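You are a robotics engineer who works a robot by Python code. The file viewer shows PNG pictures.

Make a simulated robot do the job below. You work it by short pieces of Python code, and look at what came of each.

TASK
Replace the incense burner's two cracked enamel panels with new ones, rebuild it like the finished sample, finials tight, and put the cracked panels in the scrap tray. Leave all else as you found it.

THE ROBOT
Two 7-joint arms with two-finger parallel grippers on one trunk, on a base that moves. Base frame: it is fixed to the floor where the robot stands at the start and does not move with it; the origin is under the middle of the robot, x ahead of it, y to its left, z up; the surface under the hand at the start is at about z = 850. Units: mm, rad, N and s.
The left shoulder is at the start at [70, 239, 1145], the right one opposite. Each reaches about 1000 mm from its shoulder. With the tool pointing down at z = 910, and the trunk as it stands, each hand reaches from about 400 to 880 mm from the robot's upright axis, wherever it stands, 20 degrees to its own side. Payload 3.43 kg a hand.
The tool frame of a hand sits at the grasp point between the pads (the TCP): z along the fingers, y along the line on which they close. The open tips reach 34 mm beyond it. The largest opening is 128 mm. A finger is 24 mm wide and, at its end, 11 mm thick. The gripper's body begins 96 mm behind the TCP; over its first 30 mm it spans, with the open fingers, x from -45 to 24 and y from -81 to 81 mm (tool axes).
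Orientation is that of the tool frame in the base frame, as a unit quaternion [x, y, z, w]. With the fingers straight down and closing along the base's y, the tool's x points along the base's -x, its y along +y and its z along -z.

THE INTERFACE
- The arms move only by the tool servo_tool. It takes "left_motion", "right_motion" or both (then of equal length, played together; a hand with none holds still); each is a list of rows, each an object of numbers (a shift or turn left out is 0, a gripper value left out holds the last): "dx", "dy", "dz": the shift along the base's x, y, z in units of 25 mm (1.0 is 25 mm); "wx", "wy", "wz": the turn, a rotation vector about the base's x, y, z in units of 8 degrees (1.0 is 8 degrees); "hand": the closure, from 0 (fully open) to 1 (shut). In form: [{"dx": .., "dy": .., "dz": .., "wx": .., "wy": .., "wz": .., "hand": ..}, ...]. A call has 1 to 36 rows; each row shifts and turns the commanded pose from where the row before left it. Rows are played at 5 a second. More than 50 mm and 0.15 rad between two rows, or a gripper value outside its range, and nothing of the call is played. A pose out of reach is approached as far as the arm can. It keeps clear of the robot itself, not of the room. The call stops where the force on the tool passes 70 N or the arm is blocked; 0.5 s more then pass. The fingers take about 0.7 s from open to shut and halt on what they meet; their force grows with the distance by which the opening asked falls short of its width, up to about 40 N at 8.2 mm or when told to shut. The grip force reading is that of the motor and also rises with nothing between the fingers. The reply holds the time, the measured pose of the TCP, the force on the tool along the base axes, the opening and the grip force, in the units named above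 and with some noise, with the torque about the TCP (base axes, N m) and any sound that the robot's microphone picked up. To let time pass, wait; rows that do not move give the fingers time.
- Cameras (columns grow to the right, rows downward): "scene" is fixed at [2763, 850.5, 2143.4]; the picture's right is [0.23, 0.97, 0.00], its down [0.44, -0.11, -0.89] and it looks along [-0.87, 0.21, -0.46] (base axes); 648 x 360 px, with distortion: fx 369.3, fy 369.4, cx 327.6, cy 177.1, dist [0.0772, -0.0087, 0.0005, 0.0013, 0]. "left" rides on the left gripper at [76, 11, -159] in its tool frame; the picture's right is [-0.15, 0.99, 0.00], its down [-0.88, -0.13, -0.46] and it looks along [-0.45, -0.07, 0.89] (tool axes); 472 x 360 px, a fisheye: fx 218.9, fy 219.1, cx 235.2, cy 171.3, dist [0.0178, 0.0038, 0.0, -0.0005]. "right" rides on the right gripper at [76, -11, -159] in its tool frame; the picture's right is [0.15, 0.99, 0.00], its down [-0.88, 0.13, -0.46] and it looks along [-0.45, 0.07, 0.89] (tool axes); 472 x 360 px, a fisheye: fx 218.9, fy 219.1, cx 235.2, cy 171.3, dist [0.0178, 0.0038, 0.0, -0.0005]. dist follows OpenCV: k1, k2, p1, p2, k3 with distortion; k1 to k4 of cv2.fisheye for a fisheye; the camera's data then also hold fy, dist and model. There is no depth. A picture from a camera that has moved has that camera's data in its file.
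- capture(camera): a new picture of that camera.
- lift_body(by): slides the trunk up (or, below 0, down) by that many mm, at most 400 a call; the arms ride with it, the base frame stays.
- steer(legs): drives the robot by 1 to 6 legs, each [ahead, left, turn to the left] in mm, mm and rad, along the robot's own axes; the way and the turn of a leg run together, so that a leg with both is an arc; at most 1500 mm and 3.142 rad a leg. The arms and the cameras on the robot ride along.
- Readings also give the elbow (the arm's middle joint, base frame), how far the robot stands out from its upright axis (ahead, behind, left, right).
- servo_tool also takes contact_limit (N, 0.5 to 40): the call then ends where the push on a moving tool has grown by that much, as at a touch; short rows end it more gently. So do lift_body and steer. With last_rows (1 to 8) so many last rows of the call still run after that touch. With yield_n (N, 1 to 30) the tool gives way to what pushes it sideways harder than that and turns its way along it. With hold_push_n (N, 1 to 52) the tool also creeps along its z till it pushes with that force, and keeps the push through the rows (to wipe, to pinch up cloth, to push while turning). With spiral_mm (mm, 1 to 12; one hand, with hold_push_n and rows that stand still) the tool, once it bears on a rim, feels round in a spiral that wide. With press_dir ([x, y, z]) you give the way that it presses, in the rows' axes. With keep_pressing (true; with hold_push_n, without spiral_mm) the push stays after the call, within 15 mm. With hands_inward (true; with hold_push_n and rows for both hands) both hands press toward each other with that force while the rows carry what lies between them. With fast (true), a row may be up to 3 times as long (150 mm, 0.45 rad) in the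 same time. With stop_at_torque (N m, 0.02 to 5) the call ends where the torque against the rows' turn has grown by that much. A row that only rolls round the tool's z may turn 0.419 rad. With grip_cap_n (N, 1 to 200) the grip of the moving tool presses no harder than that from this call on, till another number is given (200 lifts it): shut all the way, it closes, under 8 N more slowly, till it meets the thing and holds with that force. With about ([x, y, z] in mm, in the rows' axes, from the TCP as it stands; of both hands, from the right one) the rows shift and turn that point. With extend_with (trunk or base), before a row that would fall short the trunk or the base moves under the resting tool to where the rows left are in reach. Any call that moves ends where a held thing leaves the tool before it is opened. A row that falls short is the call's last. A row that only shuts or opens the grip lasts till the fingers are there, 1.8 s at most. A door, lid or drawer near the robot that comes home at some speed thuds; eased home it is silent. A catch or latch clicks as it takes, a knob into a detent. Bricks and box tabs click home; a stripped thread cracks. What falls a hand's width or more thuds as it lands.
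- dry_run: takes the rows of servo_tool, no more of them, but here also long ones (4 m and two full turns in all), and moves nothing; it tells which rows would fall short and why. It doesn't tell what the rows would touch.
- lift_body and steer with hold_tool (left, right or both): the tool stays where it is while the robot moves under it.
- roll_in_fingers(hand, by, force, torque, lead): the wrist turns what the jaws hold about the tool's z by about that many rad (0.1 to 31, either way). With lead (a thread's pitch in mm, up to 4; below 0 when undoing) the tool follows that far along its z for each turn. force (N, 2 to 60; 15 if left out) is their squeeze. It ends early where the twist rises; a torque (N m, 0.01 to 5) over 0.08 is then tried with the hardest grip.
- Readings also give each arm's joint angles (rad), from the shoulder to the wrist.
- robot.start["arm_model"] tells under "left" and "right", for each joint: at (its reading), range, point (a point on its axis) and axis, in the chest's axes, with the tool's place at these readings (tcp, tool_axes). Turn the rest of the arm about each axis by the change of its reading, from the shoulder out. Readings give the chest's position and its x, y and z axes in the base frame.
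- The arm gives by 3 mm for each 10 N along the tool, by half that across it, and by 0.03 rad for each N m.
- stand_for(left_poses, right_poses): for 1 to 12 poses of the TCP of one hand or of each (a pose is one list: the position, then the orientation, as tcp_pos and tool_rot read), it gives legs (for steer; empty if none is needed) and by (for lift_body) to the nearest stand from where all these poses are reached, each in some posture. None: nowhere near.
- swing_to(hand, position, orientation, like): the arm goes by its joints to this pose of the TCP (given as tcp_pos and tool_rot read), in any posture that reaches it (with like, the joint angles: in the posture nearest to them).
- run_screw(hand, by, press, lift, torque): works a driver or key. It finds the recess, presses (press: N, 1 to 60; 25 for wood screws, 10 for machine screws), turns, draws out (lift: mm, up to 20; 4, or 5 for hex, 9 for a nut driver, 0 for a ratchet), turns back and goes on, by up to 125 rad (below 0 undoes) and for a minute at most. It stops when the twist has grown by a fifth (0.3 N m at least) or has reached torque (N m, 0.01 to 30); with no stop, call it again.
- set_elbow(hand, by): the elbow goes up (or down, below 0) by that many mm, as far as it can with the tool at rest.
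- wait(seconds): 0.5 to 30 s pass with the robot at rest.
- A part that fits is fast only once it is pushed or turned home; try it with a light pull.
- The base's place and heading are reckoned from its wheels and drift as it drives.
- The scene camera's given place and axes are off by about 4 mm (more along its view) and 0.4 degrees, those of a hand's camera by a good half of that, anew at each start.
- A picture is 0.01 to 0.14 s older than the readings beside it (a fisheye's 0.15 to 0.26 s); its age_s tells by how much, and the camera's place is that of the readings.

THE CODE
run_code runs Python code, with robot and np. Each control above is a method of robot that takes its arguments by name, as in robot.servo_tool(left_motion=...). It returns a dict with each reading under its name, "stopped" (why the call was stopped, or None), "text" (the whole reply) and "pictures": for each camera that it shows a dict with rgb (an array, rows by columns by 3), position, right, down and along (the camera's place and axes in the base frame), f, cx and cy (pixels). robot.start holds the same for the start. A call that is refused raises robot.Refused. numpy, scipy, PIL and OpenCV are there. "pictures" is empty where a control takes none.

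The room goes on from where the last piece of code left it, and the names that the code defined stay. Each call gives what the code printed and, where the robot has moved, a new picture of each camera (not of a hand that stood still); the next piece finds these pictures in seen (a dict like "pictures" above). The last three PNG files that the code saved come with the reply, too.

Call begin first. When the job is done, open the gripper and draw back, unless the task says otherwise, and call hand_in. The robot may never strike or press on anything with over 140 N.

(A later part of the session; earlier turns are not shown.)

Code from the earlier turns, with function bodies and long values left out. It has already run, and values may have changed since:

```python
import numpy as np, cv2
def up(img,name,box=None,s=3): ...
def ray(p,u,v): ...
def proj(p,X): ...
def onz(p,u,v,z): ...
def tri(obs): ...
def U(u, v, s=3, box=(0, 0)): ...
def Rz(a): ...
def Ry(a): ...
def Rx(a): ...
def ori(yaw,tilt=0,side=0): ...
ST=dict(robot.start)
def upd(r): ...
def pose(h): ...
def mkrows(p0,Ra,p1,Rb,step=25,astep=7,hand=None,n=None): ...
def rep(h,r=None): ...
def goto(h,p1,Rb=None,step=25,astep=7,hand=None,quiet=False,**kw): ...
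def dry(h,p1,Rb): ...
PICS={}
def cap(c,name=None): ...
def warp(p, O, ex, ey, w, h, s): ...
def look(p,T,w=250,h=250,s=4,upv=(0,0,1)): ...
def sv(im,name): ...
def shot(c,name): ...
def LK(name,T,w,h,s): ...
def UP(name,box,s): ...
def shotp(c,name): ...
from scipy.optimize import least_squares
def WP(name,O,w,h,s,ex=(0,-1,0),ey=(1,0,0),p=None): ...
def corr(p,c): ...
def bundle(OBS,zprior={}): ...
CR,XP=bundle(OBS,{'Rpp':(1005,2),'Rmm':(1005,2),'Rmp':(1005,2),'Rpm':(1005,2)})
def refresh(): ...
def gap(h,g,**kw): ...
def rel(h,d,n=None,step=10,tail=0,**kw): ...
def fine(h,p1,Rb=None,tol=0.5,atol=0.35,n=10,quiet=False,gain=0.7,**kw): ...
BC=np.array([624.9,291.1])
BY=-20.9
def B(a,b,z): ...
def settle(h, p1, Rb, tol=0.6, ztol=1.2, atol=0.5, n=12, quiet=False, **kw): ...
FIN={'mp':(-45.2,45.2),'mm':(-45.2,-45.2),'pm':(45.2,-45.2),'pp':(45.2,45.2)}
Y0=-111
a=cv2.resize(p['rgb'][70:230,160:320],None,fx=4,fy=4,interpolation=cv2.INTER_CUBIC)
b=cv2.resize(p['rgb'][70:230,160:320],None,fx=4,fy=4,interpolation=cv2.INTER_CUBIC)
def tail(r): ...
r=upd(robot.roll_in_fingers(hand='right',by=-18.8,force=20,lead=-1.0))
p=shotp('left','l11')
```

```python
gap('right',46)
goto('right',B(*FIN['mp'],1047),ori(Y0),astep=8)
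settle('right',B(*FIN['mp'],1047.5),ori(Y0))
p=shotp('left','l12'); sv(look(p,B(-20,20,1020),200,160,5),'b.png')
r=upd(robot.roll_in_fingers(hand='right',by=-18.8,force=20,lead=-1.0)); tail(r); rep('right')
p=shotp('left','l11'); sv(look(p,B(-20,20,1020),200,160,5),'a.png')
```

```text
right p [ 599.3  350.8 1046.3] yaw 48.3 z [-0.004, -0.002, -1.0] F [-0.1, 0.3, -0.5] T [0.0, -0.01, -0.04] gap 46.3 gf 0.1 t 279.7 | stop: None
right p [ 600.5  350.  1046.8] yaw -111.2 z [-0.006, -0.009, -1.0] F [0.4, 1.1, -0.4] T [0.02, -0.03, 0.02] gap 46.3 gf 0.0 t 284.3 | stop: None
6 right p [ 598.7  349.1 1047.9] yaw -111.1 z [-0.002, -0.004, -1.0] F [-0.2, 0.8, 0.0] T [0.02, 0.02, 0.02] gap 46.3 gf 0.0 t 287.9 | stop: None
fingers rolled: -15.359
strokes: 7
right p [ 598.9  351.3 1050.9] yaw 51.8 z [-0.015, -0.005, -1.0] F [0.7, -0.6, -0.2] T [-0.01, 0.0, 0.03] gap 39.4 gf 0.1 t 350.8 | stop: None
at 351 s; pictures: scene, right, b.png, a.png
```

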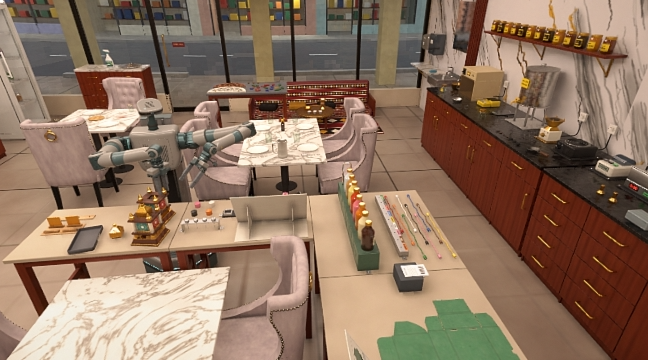

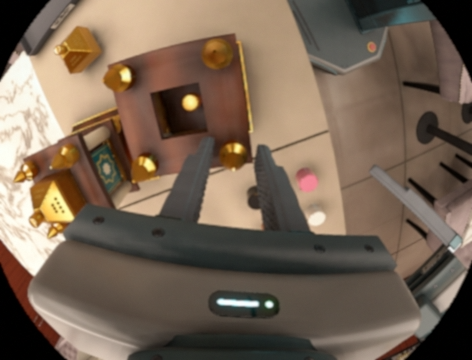

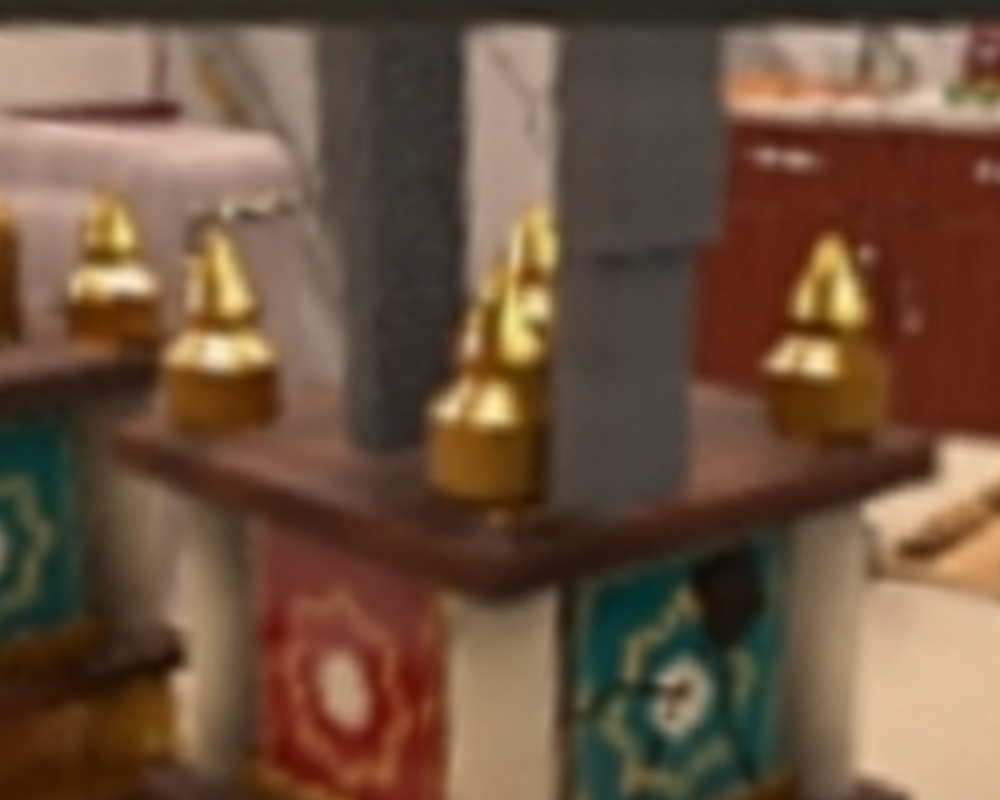

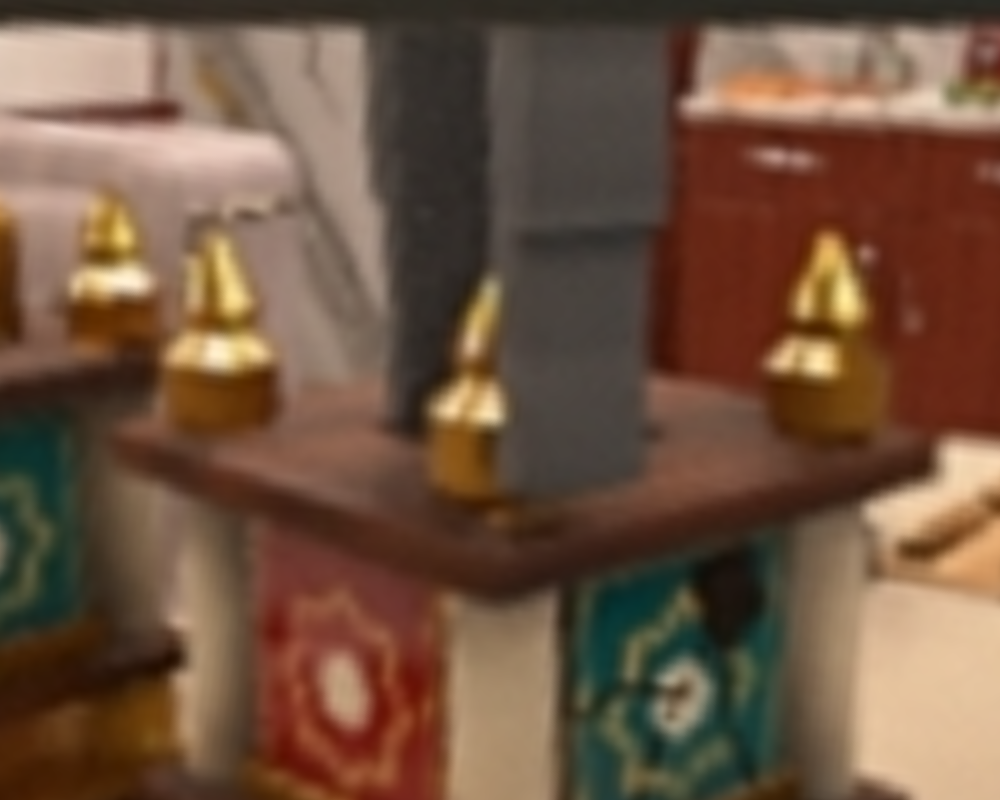

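```python
gap('right',46)
goto('right',B(*FIN['mp'],1047),ori(BY),astep=8)
settle('right',B(*FIN['mp'],1046.5),ori(BY))
r=upd(robot.servo_tool(right_motion=[{'hand':1.0},{},{},{}],grip_cap_n=20)); rep('right')
G_mp=pose('right')
r=rel('right',[0,0,14],step=1,contact_limit=4,tail=2)
p=shotp('left','l13'); sv(look(p,B(-20,20,1020),200,160,5),'a.png')
```

```text
right p [ 599.   351.6 1050.8] yaw 51.8 z [-0.014, -0.007, -1.0] F [1.2, 0.1, -0.9] T [-0.03, 0.03, 0.0] gap 46.3 gf 0.0 t 352.4 | stop: None
right p [ 597.4  350.1 1046.6] yaw -20.6 z [0.004, -0.001, -1.0] F [-0.4, -0.2, -0.1] T [-0.01, -0.01, 0.03] gap 46.3 gf 0.0 t 355.0 | stop: None
3 right p [ 599.1  349.9 1045.8] yaw -21.1 z [-0.003, 0.007, -1.0] F [0.6, -0.1, -0.5] T [0.01, 0.0, 0.0] gap 46.3 gf 0.0 t 356.6 | stop: None
right p [ 599.1  350.1 1047.5] yaw -21.1 z [-0.003, 0.005, -1.0] F [1.9, 5.6, 0.2] T [-0.02, 0.0, -0.01] gap 24.9 gf 19.4 t 358.6 | stop: None
right p [ 599.   349.7 1047.9] yaw -21.1 z [-0.003, 0.007, -1.0] F [0.5, 2.2, -0.4] T [0.07, -0.01, 0.01] gap 24.9 gf 20.2 t 360.0 | stop: stopped in row 4 (right hand): the force on the tool changed by as much as was asked; the commanded pose now lies on the row's line, as far along as the tool got
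at 361 s; pictures: scene, right, a.png
```

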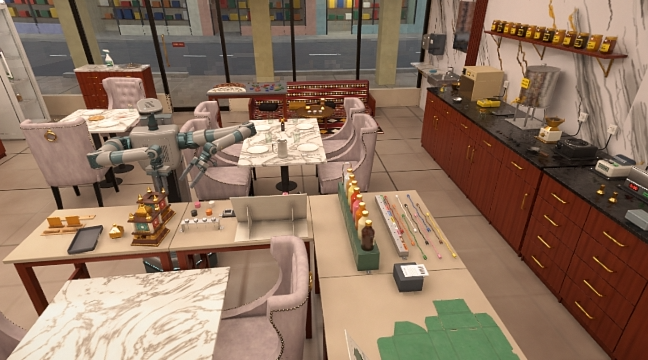

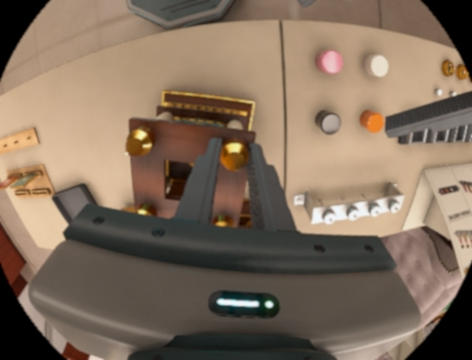

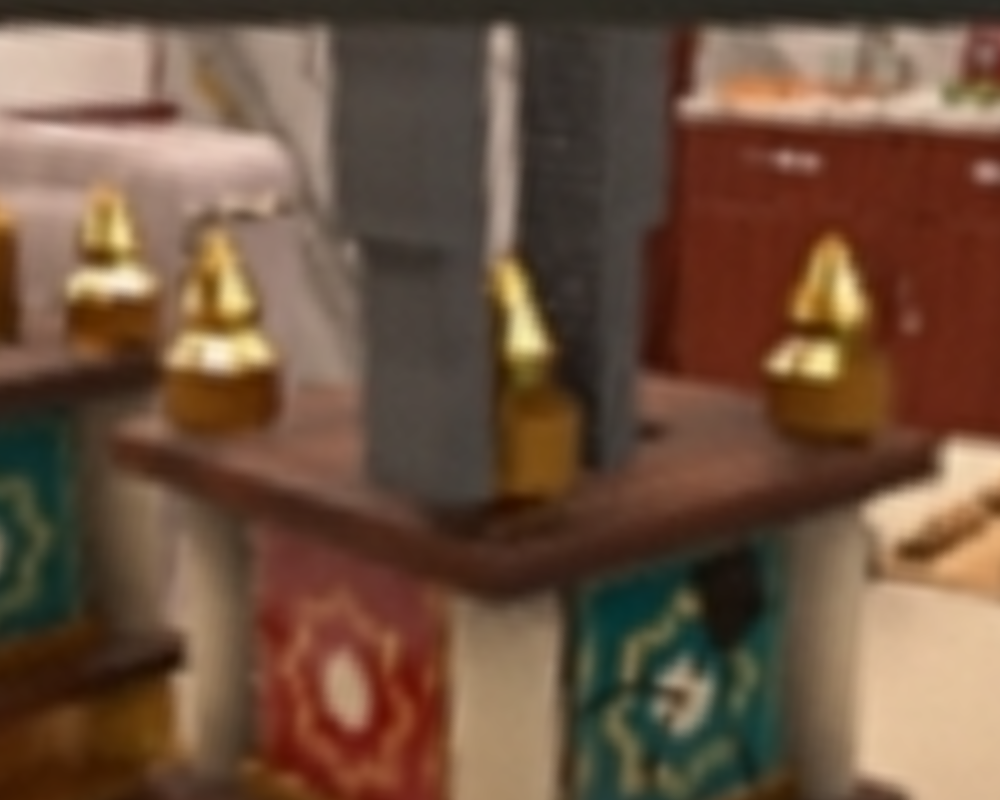

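```python
def mf(h='right',s=0.6):
    r=upd(robot.wait(seconds=s)); return np.array(r[h+'_mean force'])
print(mf())
r=upd(robot.servo_tool(right_motion=[{}]*5,yield_n=1)); rep('right'); print(mf())
for i in range(6):
    upd(robot.servo_tool(right_motion=[{'dz':1/25}])); f=mf(); print(ST['right_tcp_pos'],f,ST['right_wrist_torque'])
    if f[2]<-5: break
p=shotp('left','l13'); sv(look(p,B(-20,20,1020),200,160,5),'a.png')
```

```text
[ 2.3  3.6 -0.3]
right p [ 598.9  349.8 1047.5] yaw -21.1 z [-0.005, 0.005, -1.0] F [0.1, 0.2, 1.0] T [0.02, 0.0, 0.02] gap 24.9 gf 19.8 t 362.3 | stop: None
[-0.3  0.  -0.1]
[599.0, 351.2, 1047.2] [-0.2  0.   0.1] [-0.03, 0.01, 0.01]
[598.7, 350.4, 1048.6] [ 0.   0.3 -0.5] [-0.02, -0.03, -0.05]
[598.3, 350.6, 1050.1] [-0.1  0.2 -0.8] [-0.01, 0.0, 0.01]
[599.7, 350.5, 1050.1] [-0.1  0.4 -0.8] [-0.03, 0.0, 0.02]
[599.1, 351.5, 1050.6] [ 0.  -0.1 -0.7] [-0.01, -0.02, 0.02]
[598.4, 350.4, 1053.1] [-0.   0.1 -0.9] [0.04, -0.02, 0.01]
at 370 s; pictures: scene, right, a.png
```

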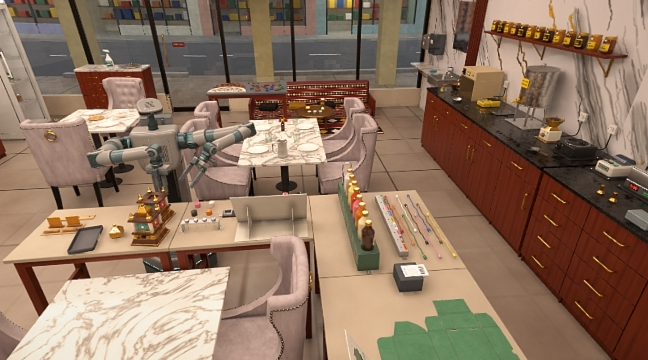

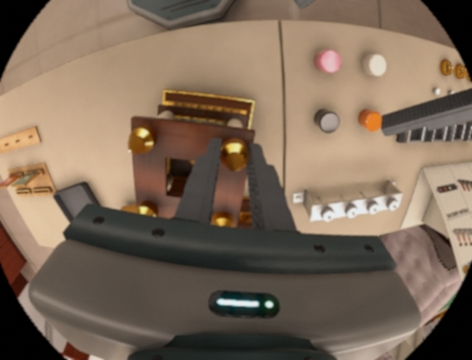

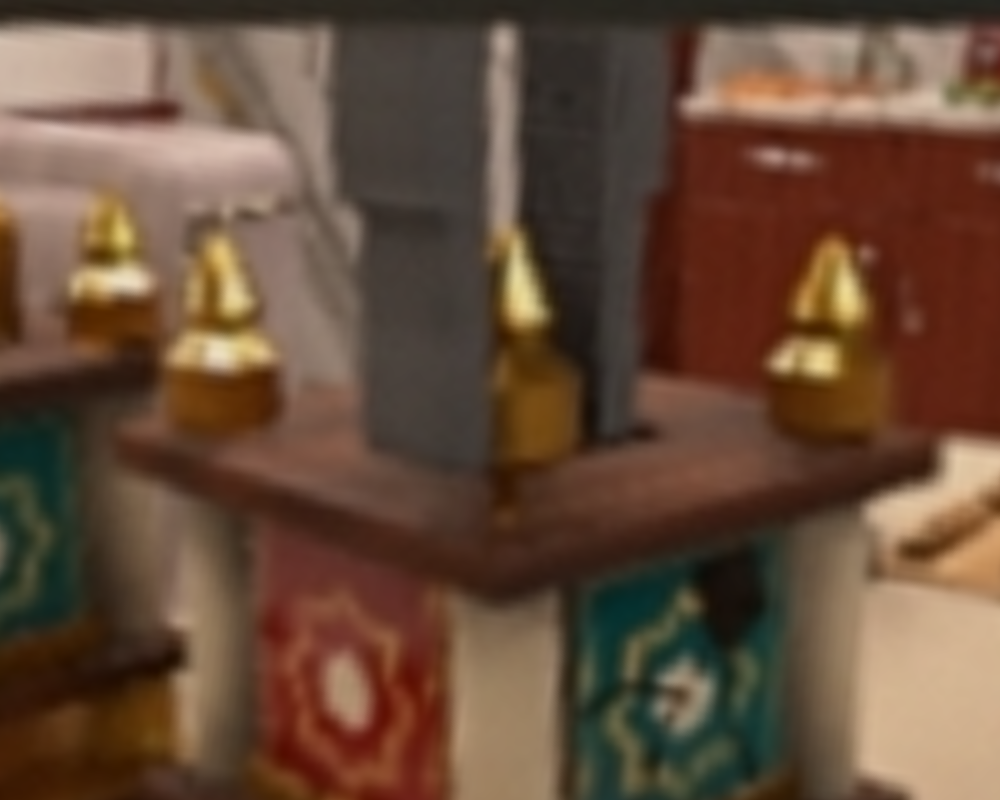

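```python
rel('right',[0,0,12],step=2)
rel('right',[0,0,10],step=5)
p=shotp('left','l14'); sv(look(p,B(-45,45,1025),100,90,10),'a.png')
p=shotp('right','r9'); up(p['rgb'],'b.png',(160,70,320,230),5)
```

```text
right p [ 599.2  350.  1063.9] yaw -21.1 z [-0.001, 0.006, -1.0] F [0.9, -0.4, -1.1] T [0.0, -0.03, -0.03] gap 24.9 gf 19.8 t 371.4 | stop: None
right p [ 598.4  351.  1074.5] yaw -21.1 z [0.001, 0.006, -1.0] F [-0.4, -0.4, -0.8] T [-0.02, 0.0, -0.04] gap 24.9 gf 19.9 t 372.2 | stop: None
at 373 s; pictures: scene, right, a.png, b.png
```

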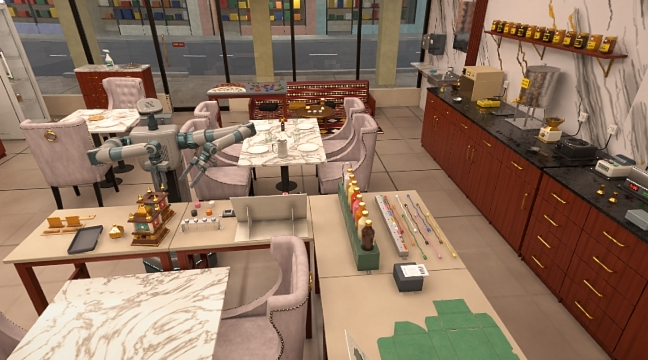

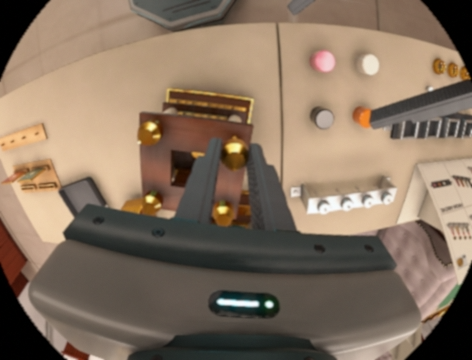

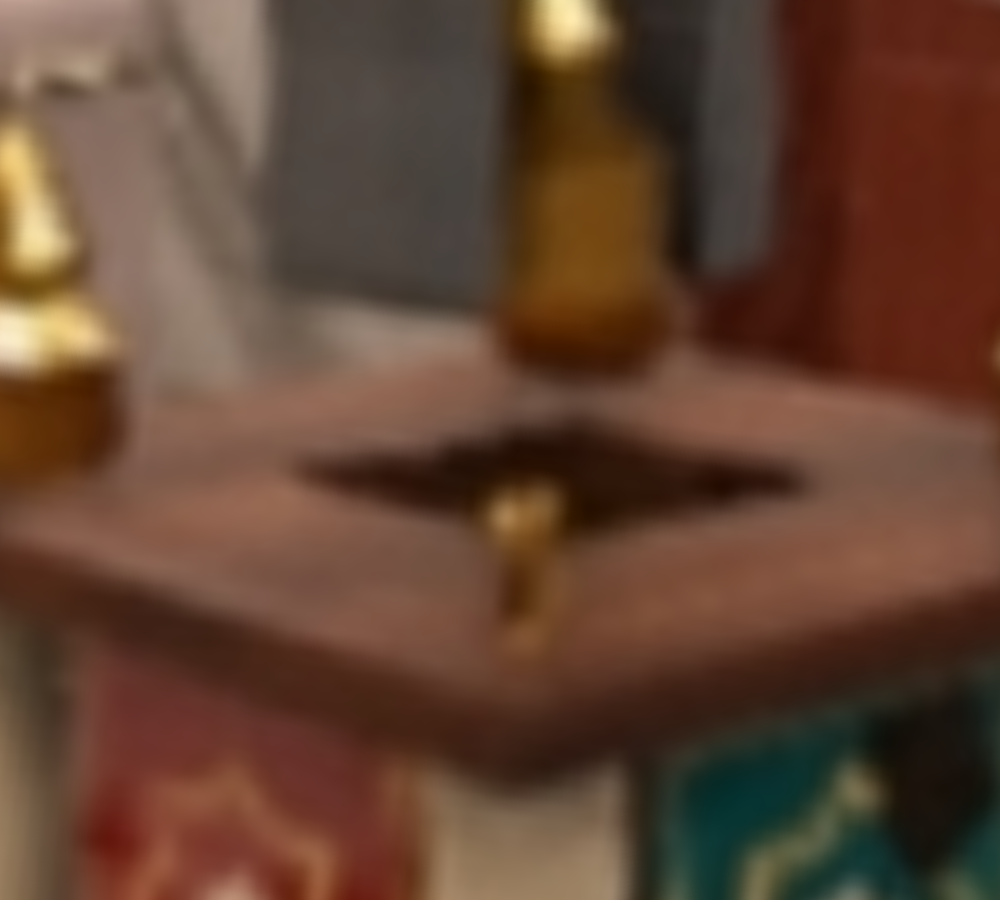

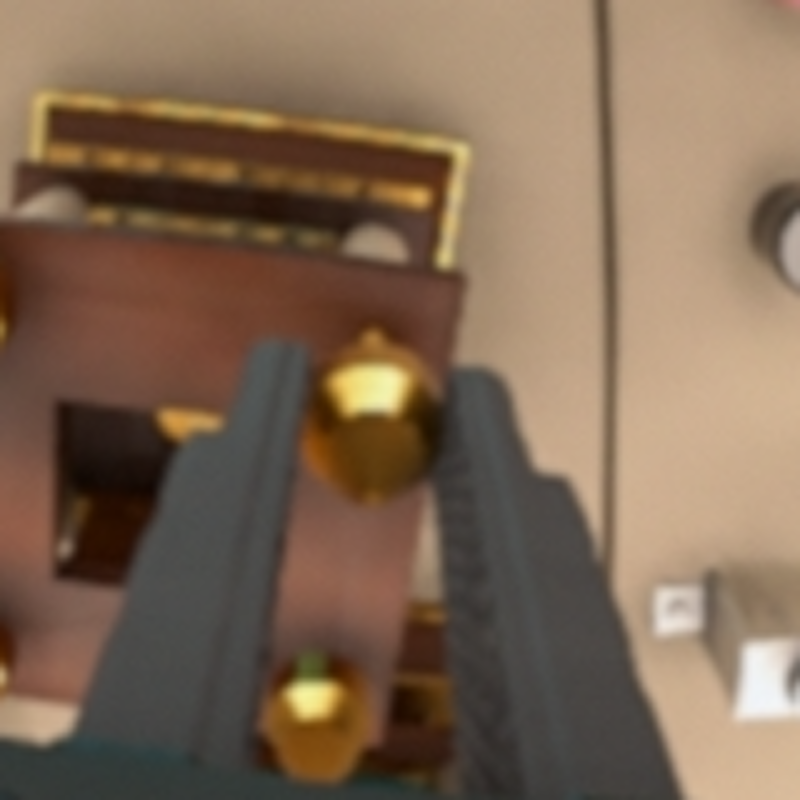

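```python
PEG=[np.array([494.2,-198.0])+t*np.array([-0.1225,-0.9925]) for t in (-90,-30,30,90)]
def park_finial(k):
    p,R=pose('right')
    if p[2]<1105: goto('right',[p[0],p[1],1112],R,step=12,quiet=True)
    goto('right',[540,100,1112],ori(-7),quiet=True)
    goto('right',np.r_[PEG[k],990],ori(-7),quiet=True)
    goto('right',np.r_[PEG[k],925],ori(-7),step=12,quiet=True)
    settle('right',np.r_[PEG[k],912],ori(-7))
park_finial(3)
p=shotp('right','r10'); q=corr(p,CR)
im=warp(q,np.r_[PEG[3]+[10,40],855],[0,-1,0],[1,0,0],160,100,7)
for g in PEG: cv2.drawMarker(im,(int((PEG[3][1]+40-g[1]+80)*7),int((PEG[3][0]+10-g[0]+50)*7)),(0,255,0),cv2.MARKER_CROSS,14,1)
sv(im,'a.png')
```

```text
4 right p [ 483.  -287.7  911.5] yaw -6.9 z [0.0, 0.0, -1.0] F [-0.3, -0.1, -0.3] T [0.02, -0.02, -0.02] gap 24.9 gf 19.7 t 386.5 | stop: None
at 387 s; pictures: scene, right, a.png
```

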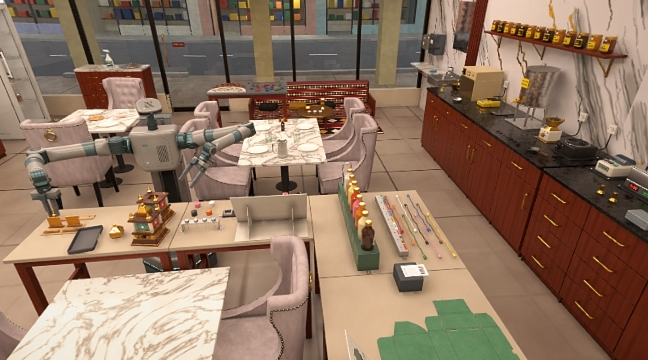

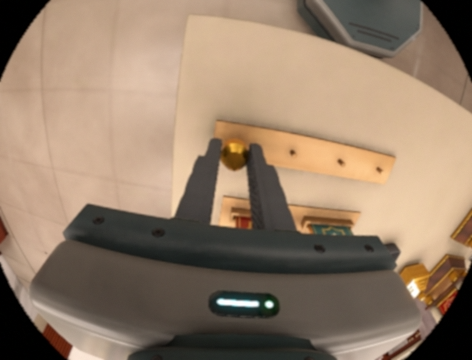

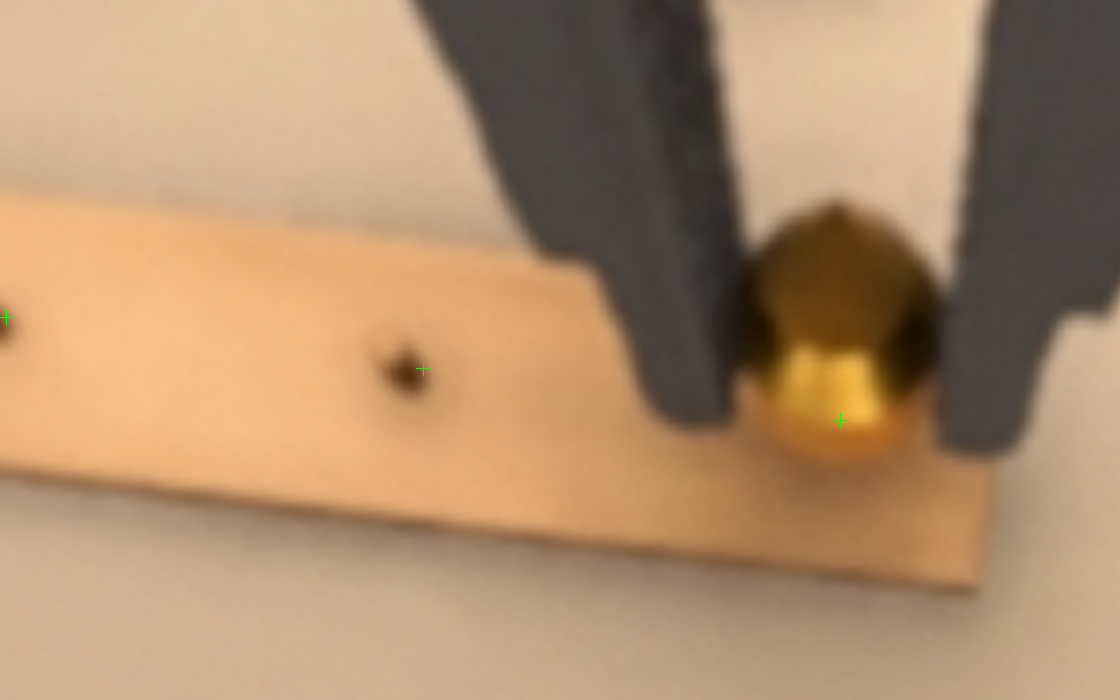

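```python
settle('right',np.r_[PEG[3]+[-0.5,0.8],906],ori(-7))
r=rel('right',[0,0,-20],step=1,contact_limit=3); print(mf())
```

```text
10 right p [ 482.5 -286.9  906.4] yaw -6.9 z [0.002, -0.0, -1.0] F [0.3, 0.4, -1.4] T [0.0, 0.01, 0.01] gap 24.9 gf 20.1 t 393.3 | stop: None
right p [ 481.8 -285.8  903. ] yaw -6.9 z [-0.004, 0.0, -1.0] F [-2.3, 0.4, -1.9] T [-0.02, 0.08, 0.0] gap 24.9 gf 19.7 t 395.0 | stop: stopped in row 6 (right hand): the force on the tool changed by as much as was asked; the commanded pose now lies on the row's line, as far along as the tool got
[-2.5  0.8 -2. ]
at 396 s; pictures: scene, right
```

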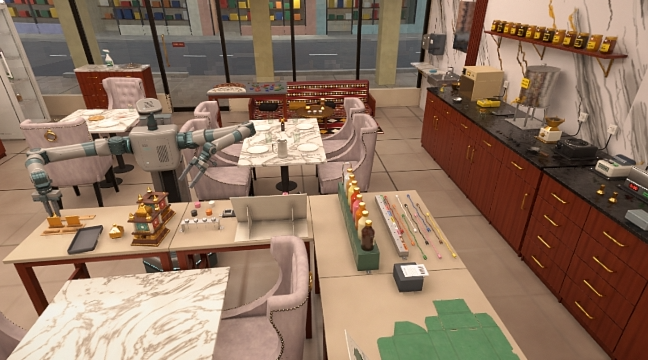

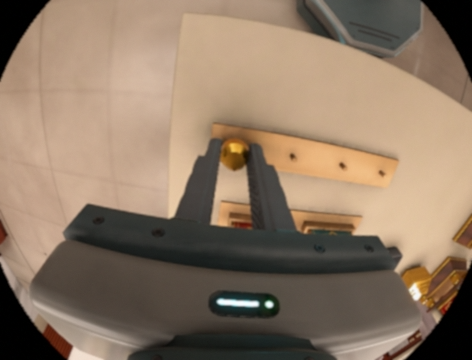

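```python
r=upd(robot.servo_tool(right_motion=[{}]*3,yield_n=1)); rep('right'); print(mf())
r=rel('right',[0,0,-14],step=1,contact_limit=5,yield_n=1); print(mf())
```

```text
right p [ 481.9 -285.8  903.2] yaw -6.9 z [-0.004, 0.0, -1.0] F [-3.4, 0.9, -1.2] T [0.01, 0.1, 0.02] gap 24.9 gf 19.5 t 396.4 | stop: None
[-3.3  0.5 -1.5]
right p [ 482.9 -284.9  892.6] yaw -6.9 z [-0.004, 0.0, -1.0] F [-0.5, 1.1, -1.7] T [0.0, 0.06, 0.0] gap 24.9 gf 19.7 t 400.4 | stop: stopped in row 14 (right hand): the force on the tool changed by as much as was asked; the commanded pose now lies on the row's line, as far along as the tool got
[-0.9 -0.4 -0.1]
at 401 s; pictures: scene, right
```

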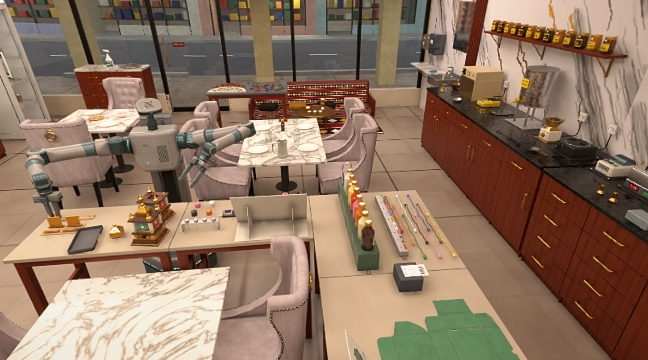

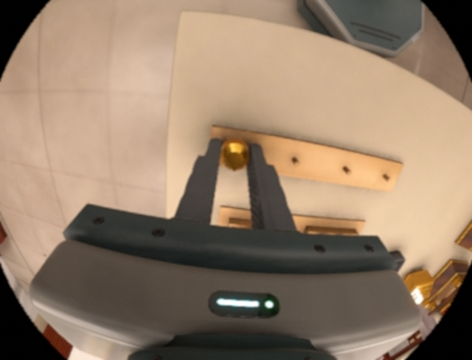

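```python
PARK={'mp':pose('right')}
gap('right',44)
rel('right',[0,0,60],step=10)
p=shotp('right','r11'); up(p['rgb'],'b.png',(160,50,420,230),4)
goto('right',[500,-100,1110],ori(-15),quiet=True)
goto('right',[560,150,1115],ori(BY),quiet=True)
from scipy.ndimage import map_coordinates, gaussian_filter1d
def edge_pts(q,A,Bp,nrm,rng=4,n=9,chan=None,sign=0):
    # offsets (mm, along nrm) of the strongest edge near segment A-Bp
    img=q['rgb'].astype(float); g=img.mean(2) if chan is None else img@np.array(chan,float)
    ts=np.arange(-rng-2,rng+2.01,0.1); out=[]
    u=(Bp-A)/n
    for i in range(n):
        prof=0
        for s in (0.17,0.5,0.83):
            X=A+u*(i+s)+ts[:,None]*nrm; uv=proj(q,X); prof=prof+map_coordinates(g,[uv[:,1],uv[:,0]],order=3,mode='nearest')/3
        d=gaussian_filter1d(prof,4,order=1)*10; d=np.abs(d) if sign==0 else d*sign
        m=np.abs(ts)<=rng; j=np.argmax(d*m); out.append((A+u*(i+.5)+ts[j]*nrm,d[j]))
    return out
def fit_square(q,c0,yaw0,z,half,span,sign=1,rng=4,sides=(0,1,2,3)):
    pts=[]
    for k in sides:
        Rk=Rz(yaw0+90*k); n_=Rk[:,0]; t=Rk[:,1]; C=np.r_[c0,z]+half*n_
        for X,s in edge_pts(q,C-span*t,C+span*t,n_,rng,9,None,sign):
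            if s>6: pts.append((k,X[:2]))
    def res(x): return np.array([(X-x[:2])@Rz(x[2]+90*k)[:2,0]-x[3] for k,X in pts]+[(x[3]-half)*0.5])
    s=least_squares(res,[*c0,yaw0,half],loss='cauchy',f_scale=0.3)
    return s.x,[sum(1 for k,_ in pts if k==j) for j in range(4)],np.median(np.abs(s.fun))
for n in ['d0','d1','d2','d3','r5']:
    print(n,*fit_square(corr(PICS[n],CR),BC,BY,1005.4,63.3,30))
goto('right',B(55,0,1100),ori(BY))
p=shotp('right','r12'); q=corr(p,CR); print(*fit_square(q,BC,BY,1005.4,63.3,30)); print(*fit_square(q,BC,BY,1005.4,24,18))
sv(warp(q,B(0,0,1005.4),-Rz(BY)[:,1],Rz(BY)[:,0],160,160,6),'a.png')
```

```text
right p [ 482.8 -285.1  892.6] yaw -6.9 z [-0.002, 0.0, -1.0] F [-0.3, -0.1, 0.5] T [-0.01, 0.02, 0.01] gap 43.7 gf 0.0 t 402.0 | stop: None
right p [ 483.3 -285.4  953.3] yaw -6.9 z [-0.002, 0.002, -1.0] F [0.6, 0.1, -0.1] T [-0.02, 0.0, -0.02] gap 43.7 gf 0.0 t 403.8 | stop: None
d0 [625.  291.5 -20.8  63.4] [9, 9, 9, 9] 0.09457652540535832
d1 [624.8 291.1 -20.8  63.3] [9, 9, 9, 9] 0.05928679816148019
d2 [624.8 291.5 -20.8  63.4] [4, 9, 9, 9] 0.06782852537339323
d3 [624.8 291.  -20.9  63.3] [3, 9, 9, 9] 0.09463448465631785
r5 [624.7 290.1 -20.9  63.4] [3, 9, 9, 9] 0.07380558224056699
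right p [ 675.1  267.9 1100.8] yaw -20.7 z [0.004, -0.003, -1.0] F [-0.5, 0.1, -1.1] T [-0.01, -0.02, -0.02] gap 43.7 gf 0.1 t 412.8 | stop: None
[624.1 290.6 -20.6  63.4] [6, 9, 9, 9] 0.06486047943549877
[624.  290.6 -20.7  23.9] [9, 9, 9, 9] 0.09556405581352934
at 413 s; pictures: scene, right, b.png, a.png
```

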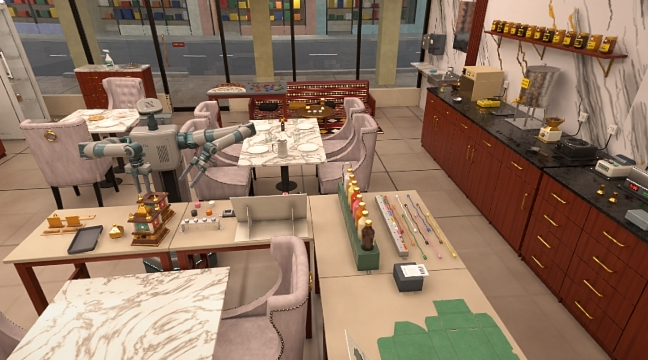

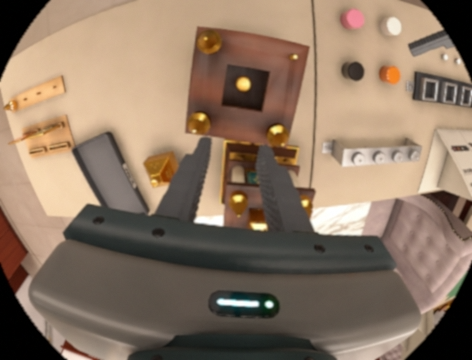

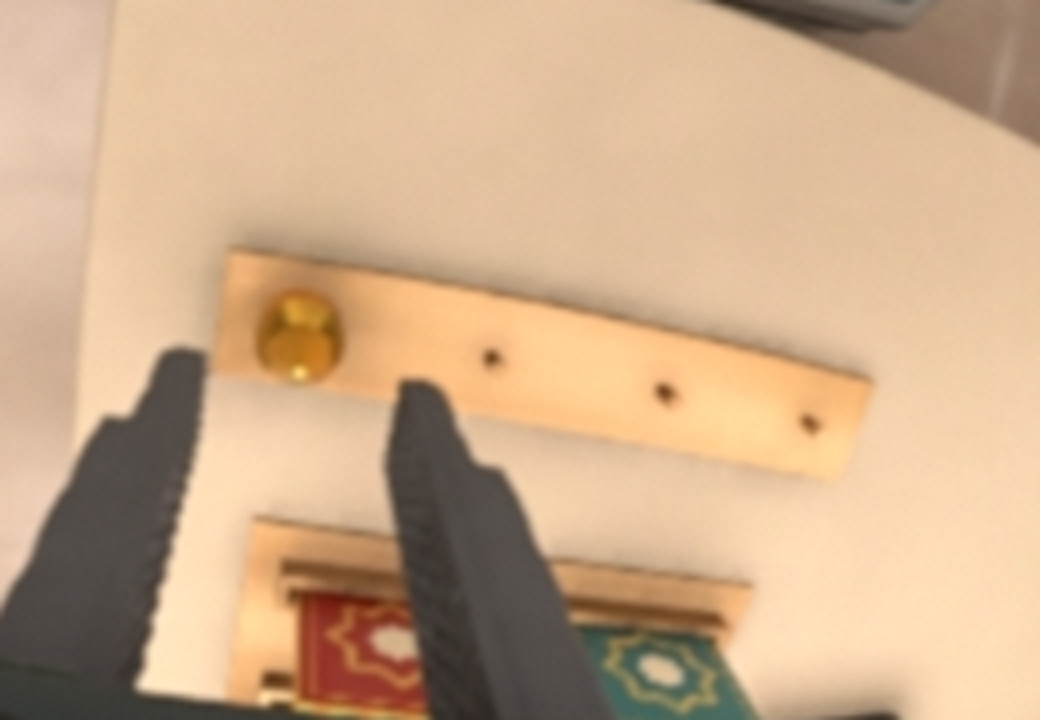

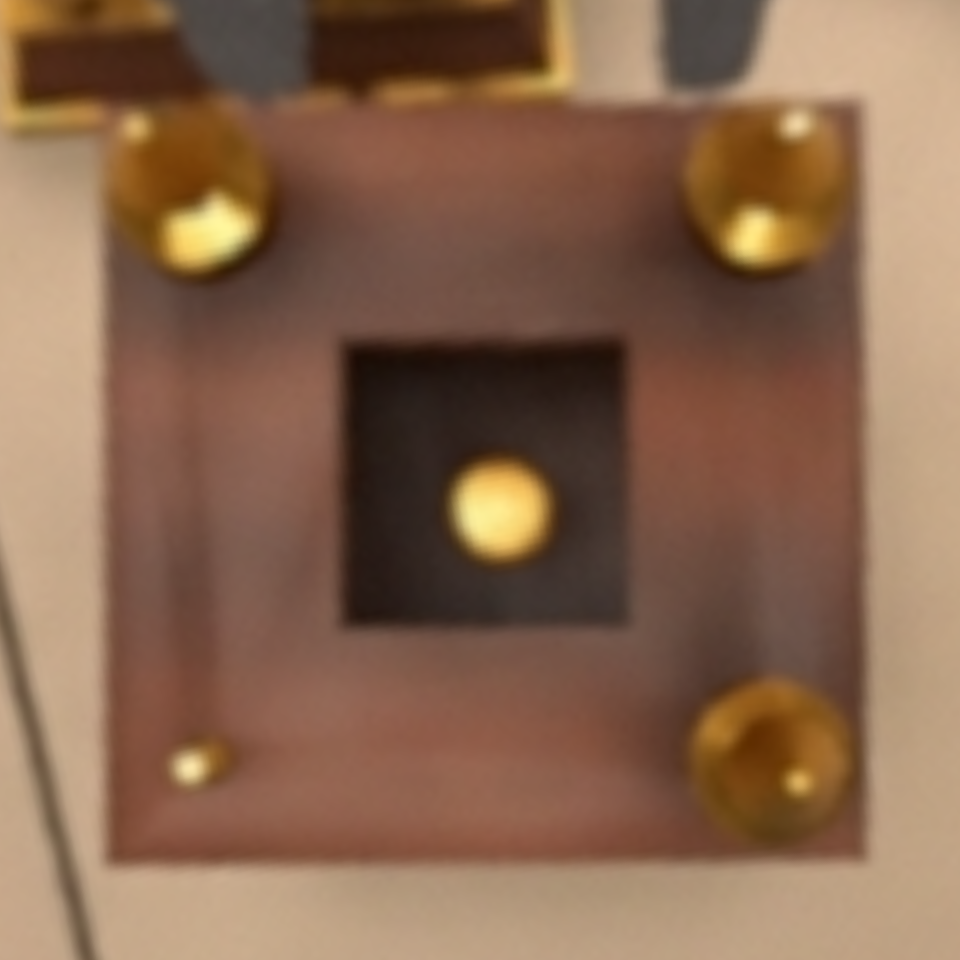

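```python
BC=np.array([624.1,290.6]); BY=-20.65
FIN={'mp':(-45.4,45.4),'mm':(-45.4,-45.4),'pm':(45.4,-45.4),'pp':(45.4,45.4)}
def measure_roof(move=True,z=1005.4,n=2):
    global BC,BY
    out=[]
    for i in range(n):
        if move: goto('right',B(55,(-12,12)[i%2],1102),ori(BY),quiet=True)
        p=shotp('right','roof'); x,cnt,m=fit_square(corr(p,CR),BC,BY,z,63.3,30,rng=6); out.append(x); print('roof',np.round(x,2).tolist(),cnt,round(m,2))
    x=np.mean(out,0); BC=x[:2]; BY=x[2]
def undo(k,Y=-111):
    P_=lambda z:B(*FIN[k],z)
    goto('right',P_(1102),ori(Y),hand=1-46/128,quiet=True)
    goto('right',P_(1050),ori(Y),step=8,contact_limit=5,quiet=True)
    settle('right',P_(1043),ori(Y))
    r=upd(robot.servo_tool(right_motion=[{'hand':1.0},{},{},{}],grip_cap_n=30,yield_n=1.5)); rep('right')
    r=upd(robot.servo_tool(right_motion=[{'wz':0.5}]*5+[{},{}],stop_at_torque=0.5,grip_cap_n=200)); rep('right')
    if r['stopped']: return
    r=upd(robot.roll_in_fingers(hand='right',by=-12.6,force=20,lead=-1.2)); tail(r); rep('right')
    if ST['right_finger_gap']<30: return
    gap('right',46)
    goto('right',P_(1045.5),ori(Y),astep=8,quiet=True); settle('right',P_(1045.5),ori(Y))
    r=upd(robot.roll_in_fingers(hand='right',by=-12.6,force=20,lead=-1.2)); tail(r); rep('right')
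undo('mm')
p=shotp('left','l15'); sv(look(p,B(-20,0,1020),200,160,5),'a.png')
```

```text
5 right p [ 565.9  263.8 1042. ] yaw -111.1 z [-0.004, -0.001, -1.0] F [0.7, -0.6, 0.1] T [-0.02, -0.01, -0.04] gap 45.8 gf 0.1 t 422.5 | stop: None
right p [ 563.7  265.  1042.4] yaw -110.6 z [-0.004, 0.002, -1.0] F [-0.7, 0.7, 0.4] T [0.0, -0.04, -0.02] gap 25.1 gf 27.5 t 424.2 | stop: None
right p [ 564.1  264.9 1042.4] yaw -91.1 z [-0.006, 0.003, -1.0] F [1.5, 2.5, 1.0] T [0.01, -0.02, -0.11] gap 25.3 gf 39.3 t 425.7 | stop: None
fingers rolled: -12.601
strokes: 7
right p [ 564.3  265.5 1045.3] yaw -89.0 z [-0.011, 0.011, -1.0] F [0.5, -0.4, 0.0] T [-0.01, 0.02, 0.01] gap 39.4 gf 0.1 t 489.6 | stop: None
right p [ 564.8  265.2 1045.4] yaw -89.2 z [-0.013, 0.013, -1.0] F [0.0, 0.5, 0.1] T [0.03, 0.04, 0.02] gap 45.3 gf 0.0 t 490.6 | stop: None
11 right p [ 566.6  264.9 1045.8] yaw -110.9 z [-0.003, 0.001, -1.0] F [0.1, -0.5, 0.0] T [-0.01, 0.01, 0.01] gap 45.3 gf 0.1 t 498.1 | stop: None
fingers rolled: -12.601
strokes: 6
stopped: it has come off its thread and is still held
right p [ 565.2  266.8 1052.2] yaw -109.1 z [0.007, 0.005, -1.0] F [-0.1, 0.1, -0.5] T [-0.05, -0.01, 0.01] gap 24.8 gf 18.5 t 554.4 | stop: it has come off its thread and is still held
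at 555 s; pictures: scene, right, a.png
```

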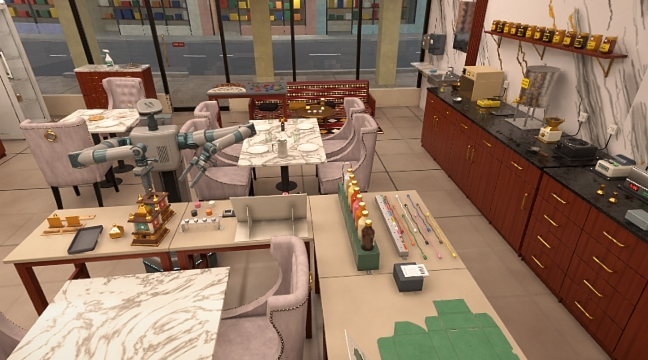

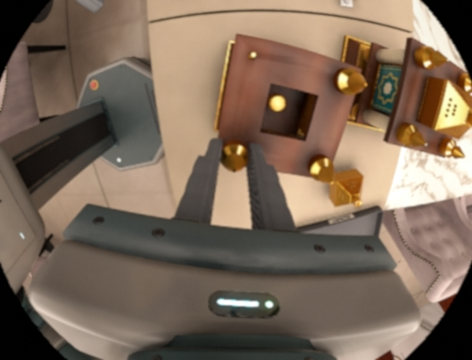

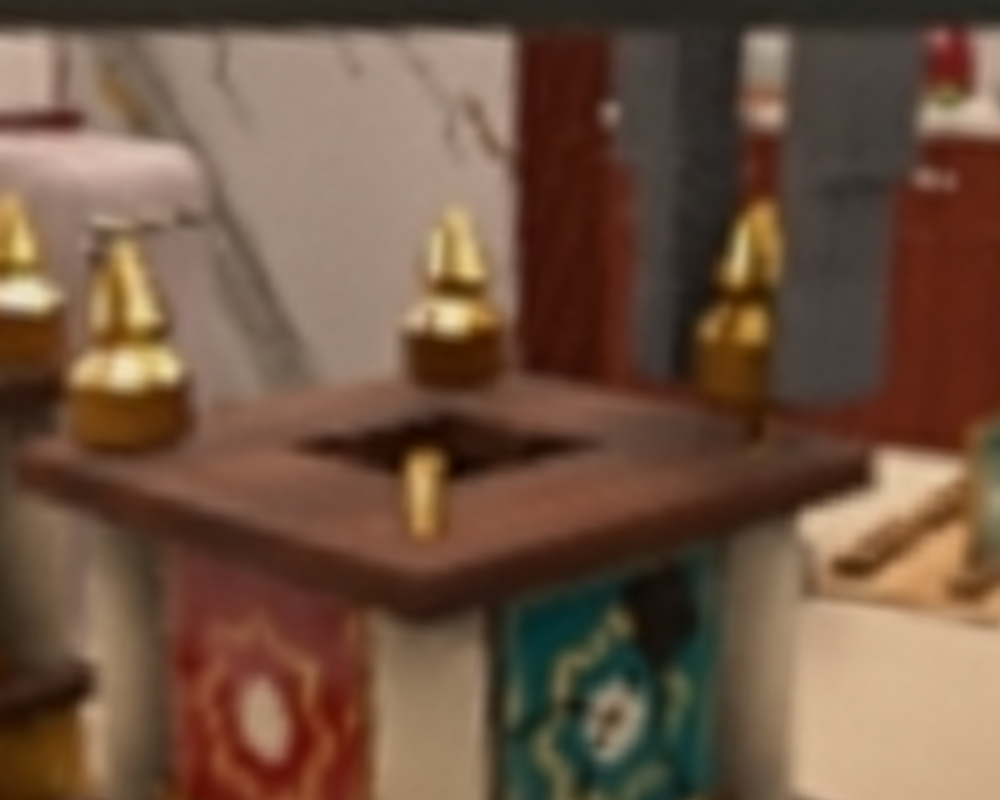

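```python
PEGOFF=np.array([-0.6,1.6])
def put_on_peg(k,name):
    rel('right',[0,0,16],step=2,contact_limit=6,yield_n=1.5)
    if ST['stopped']: return
    park_finial(k)
    settle('right',np.r_[PEG[k]+PEGOFF,910],ori(-7),tol=0.7)
    r=rel('right',[0,0,-23],step=1,contact_limit=5,yield_n=1); print(mf())
    p=shotp('right','peg_'+name); up(p['rgb'],'b.png',(160,70,320,230),5)
    if pose('right')[0][2]<895:
        PARK[name]=pose('right'); gap('right',44); rel('right',[0,0,60],step=10)
        goto('right',[500,-100,1110],ori(-15),quiet=True); goto('right',[560,150,1112],ori(BY),quiet=True)
        return True
ok=put_on_peg(2,'mm')
if ok: measure_roof()
```

```text
right p [ 565.6  266.6 1067.7] yaw -109.1 z [0.005, 0.003, -1.0] F [0.0, 0.3, -0.5] T [-0.01, 0.03, 0.01] gap 24.5 gf 39.3 t 557.2 | stop: None
2 right p [ 491.1 -227.7  912.7] yaw -7.1 z [0.0, 0.002, -1.0] F [0.2, 0.2, -0.2] T [0.03, 0.02, -0.03] gap 24.5 gf 38.4 t 569.7 | stop: None
2 right p [ 489.8 -226.4  909.5] yaw -7.1 z [0.0, 0.002, -1.0] F [-0.1, 0.3, -0.7] T [0.01, 0.03, 0.01] gap 24.5 gf 39.2 t 570.8 | stop: None
right p [ 489.2 -226.5  894.4] yaw -7.1 z [-0.002, 0.002, -1.0] F [0.4, 0.4, 1.1] T [0.02, 0.05, -0.04] gap 24.5 gf 39.5 t 575.3 | stop: stopped in row 21 (right hand): the force on the tool changed by as much as was asked; the commanded pose now lies on the row's line, as far along as the tool got
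[ 0.2 -0.3  0. ]
right p [ 489.1 -226.5  894.4] yaw -7.1 z [-0.002, 0.002, -1.0] F [0.4, 0.1, 0.4] T [0.01, 0.02, -0.01] gap 43.3 gf 0.0 t 577.5 | stop: None
right p [ 488.6 -225.2  953.8] yaw -7.1 z [0.0, 0.002, -1.0] F [0.3, 0.2, 0.7] T [0.02, -0.05, 0.0] gap 43.3 gf 0.0 t 579.3 | stop: None
roof [623.51, 291.36, -20.59, 63.2] [6, 9, 9, 9] 0.08
roof [624.33, 291.14, -20.42, 63.48] [6, 9, 9, 9] 0.1
at 589 s; pictures: scene, right, b.png
```

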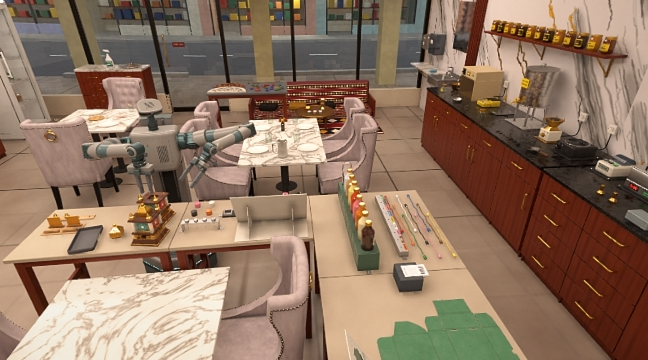

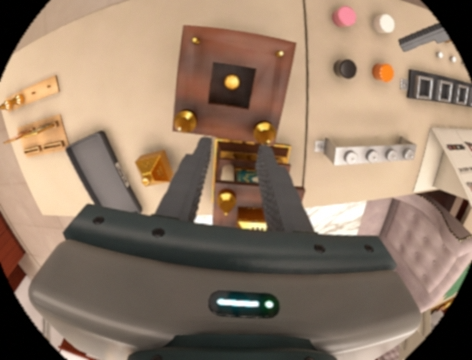

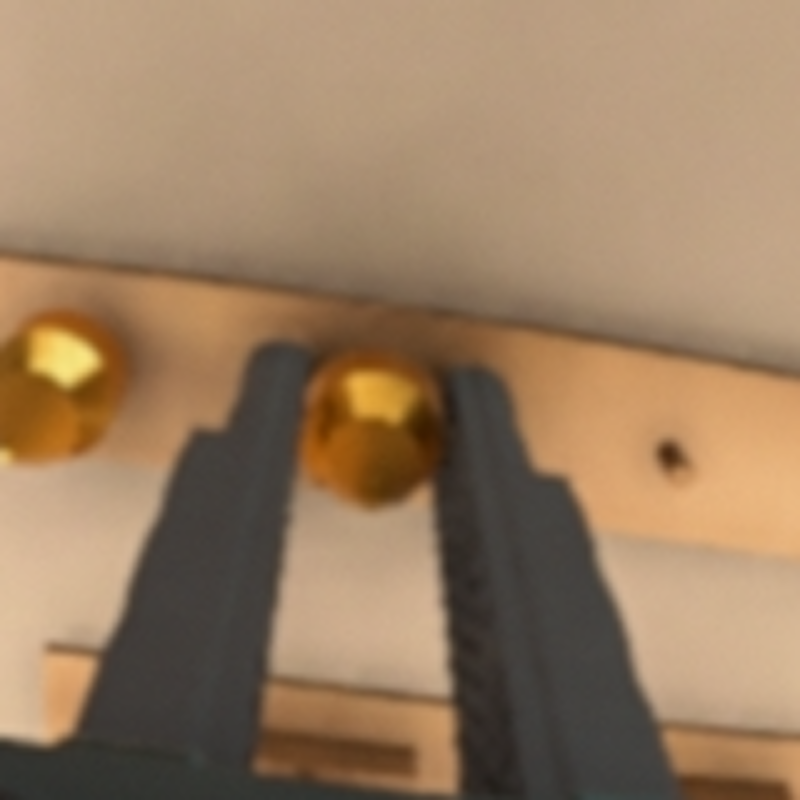

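```python
undo('pm')
p=shotp('left','l16'); sv(look(p,B(0,0,1020),200,160,5),'a.png')
```

```text
11 right p [ 650.6  231.9 1042.7] yaw -110.9 z [0.001, 0.003, -1.0] F [0.7, 0.0, -0.3] T [0.02, 0.02, -0.01] gap 45.7 gf 0.1 t 602.7 | stop: None
right p [ 650.7  232.5 1042.8] yaw -111.0 z [-0.001, 0.002, -1.0] F [1.8, 1.6, 0.1] T [0.04, 0.0, -0.02] gap 25.1 gf 27.3 t 604.5 | stop: None
right p [ 650.4  232.5 1042.8] yaw -91.2 z [-0.004, -0.001, -1.0] F [0.1, 1.5, -0.5] T [0.04, -0.01, -0.11] gap 25.2 gf 39.3 t 606.1 | stop: None
fingers rolled: -12.601
strokes: 6
right p [ 649.4  232.  1044.6] yaw -89.0 z [0.009, -0.003, -1.0] F [-0.7, -1.0, 0.3] T [0.01, 0.04, 0.0] gap 39.4 gf 0.0 t 664.3 | stop: None
right p [ 649.4  232.3 1044.6] yaw -89.0 z [0.009, -0.003, -1.0] F [0.0, 0.4, 0.4] T [-0.02, 0.03, -0.02] gap 45.6 gf 0.2 t 665.3 | stop: None
1 right p [ 651.   233.2 1045.8] yaw -111.1 z [0.002, 0.004, -1.0] F [0.5, 0.1, -0.4] T [0.04, 0.01, -0.01] gap 45.6 gf 0.0 t 667.6 | stop: None
fingers rolled: -12.601
strokes: 6
right p [ 650.   232.2 1048.3] yaw -109.4 z [0.002, 0.004, -1.0] F [-0.1, -0.1, -0.5] T [-0.02, 0.03, -0.02] gap 39.9 gf 0.1 t 726.6 | stop: None
at 727 s; pictures: scene, right, a.png
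```

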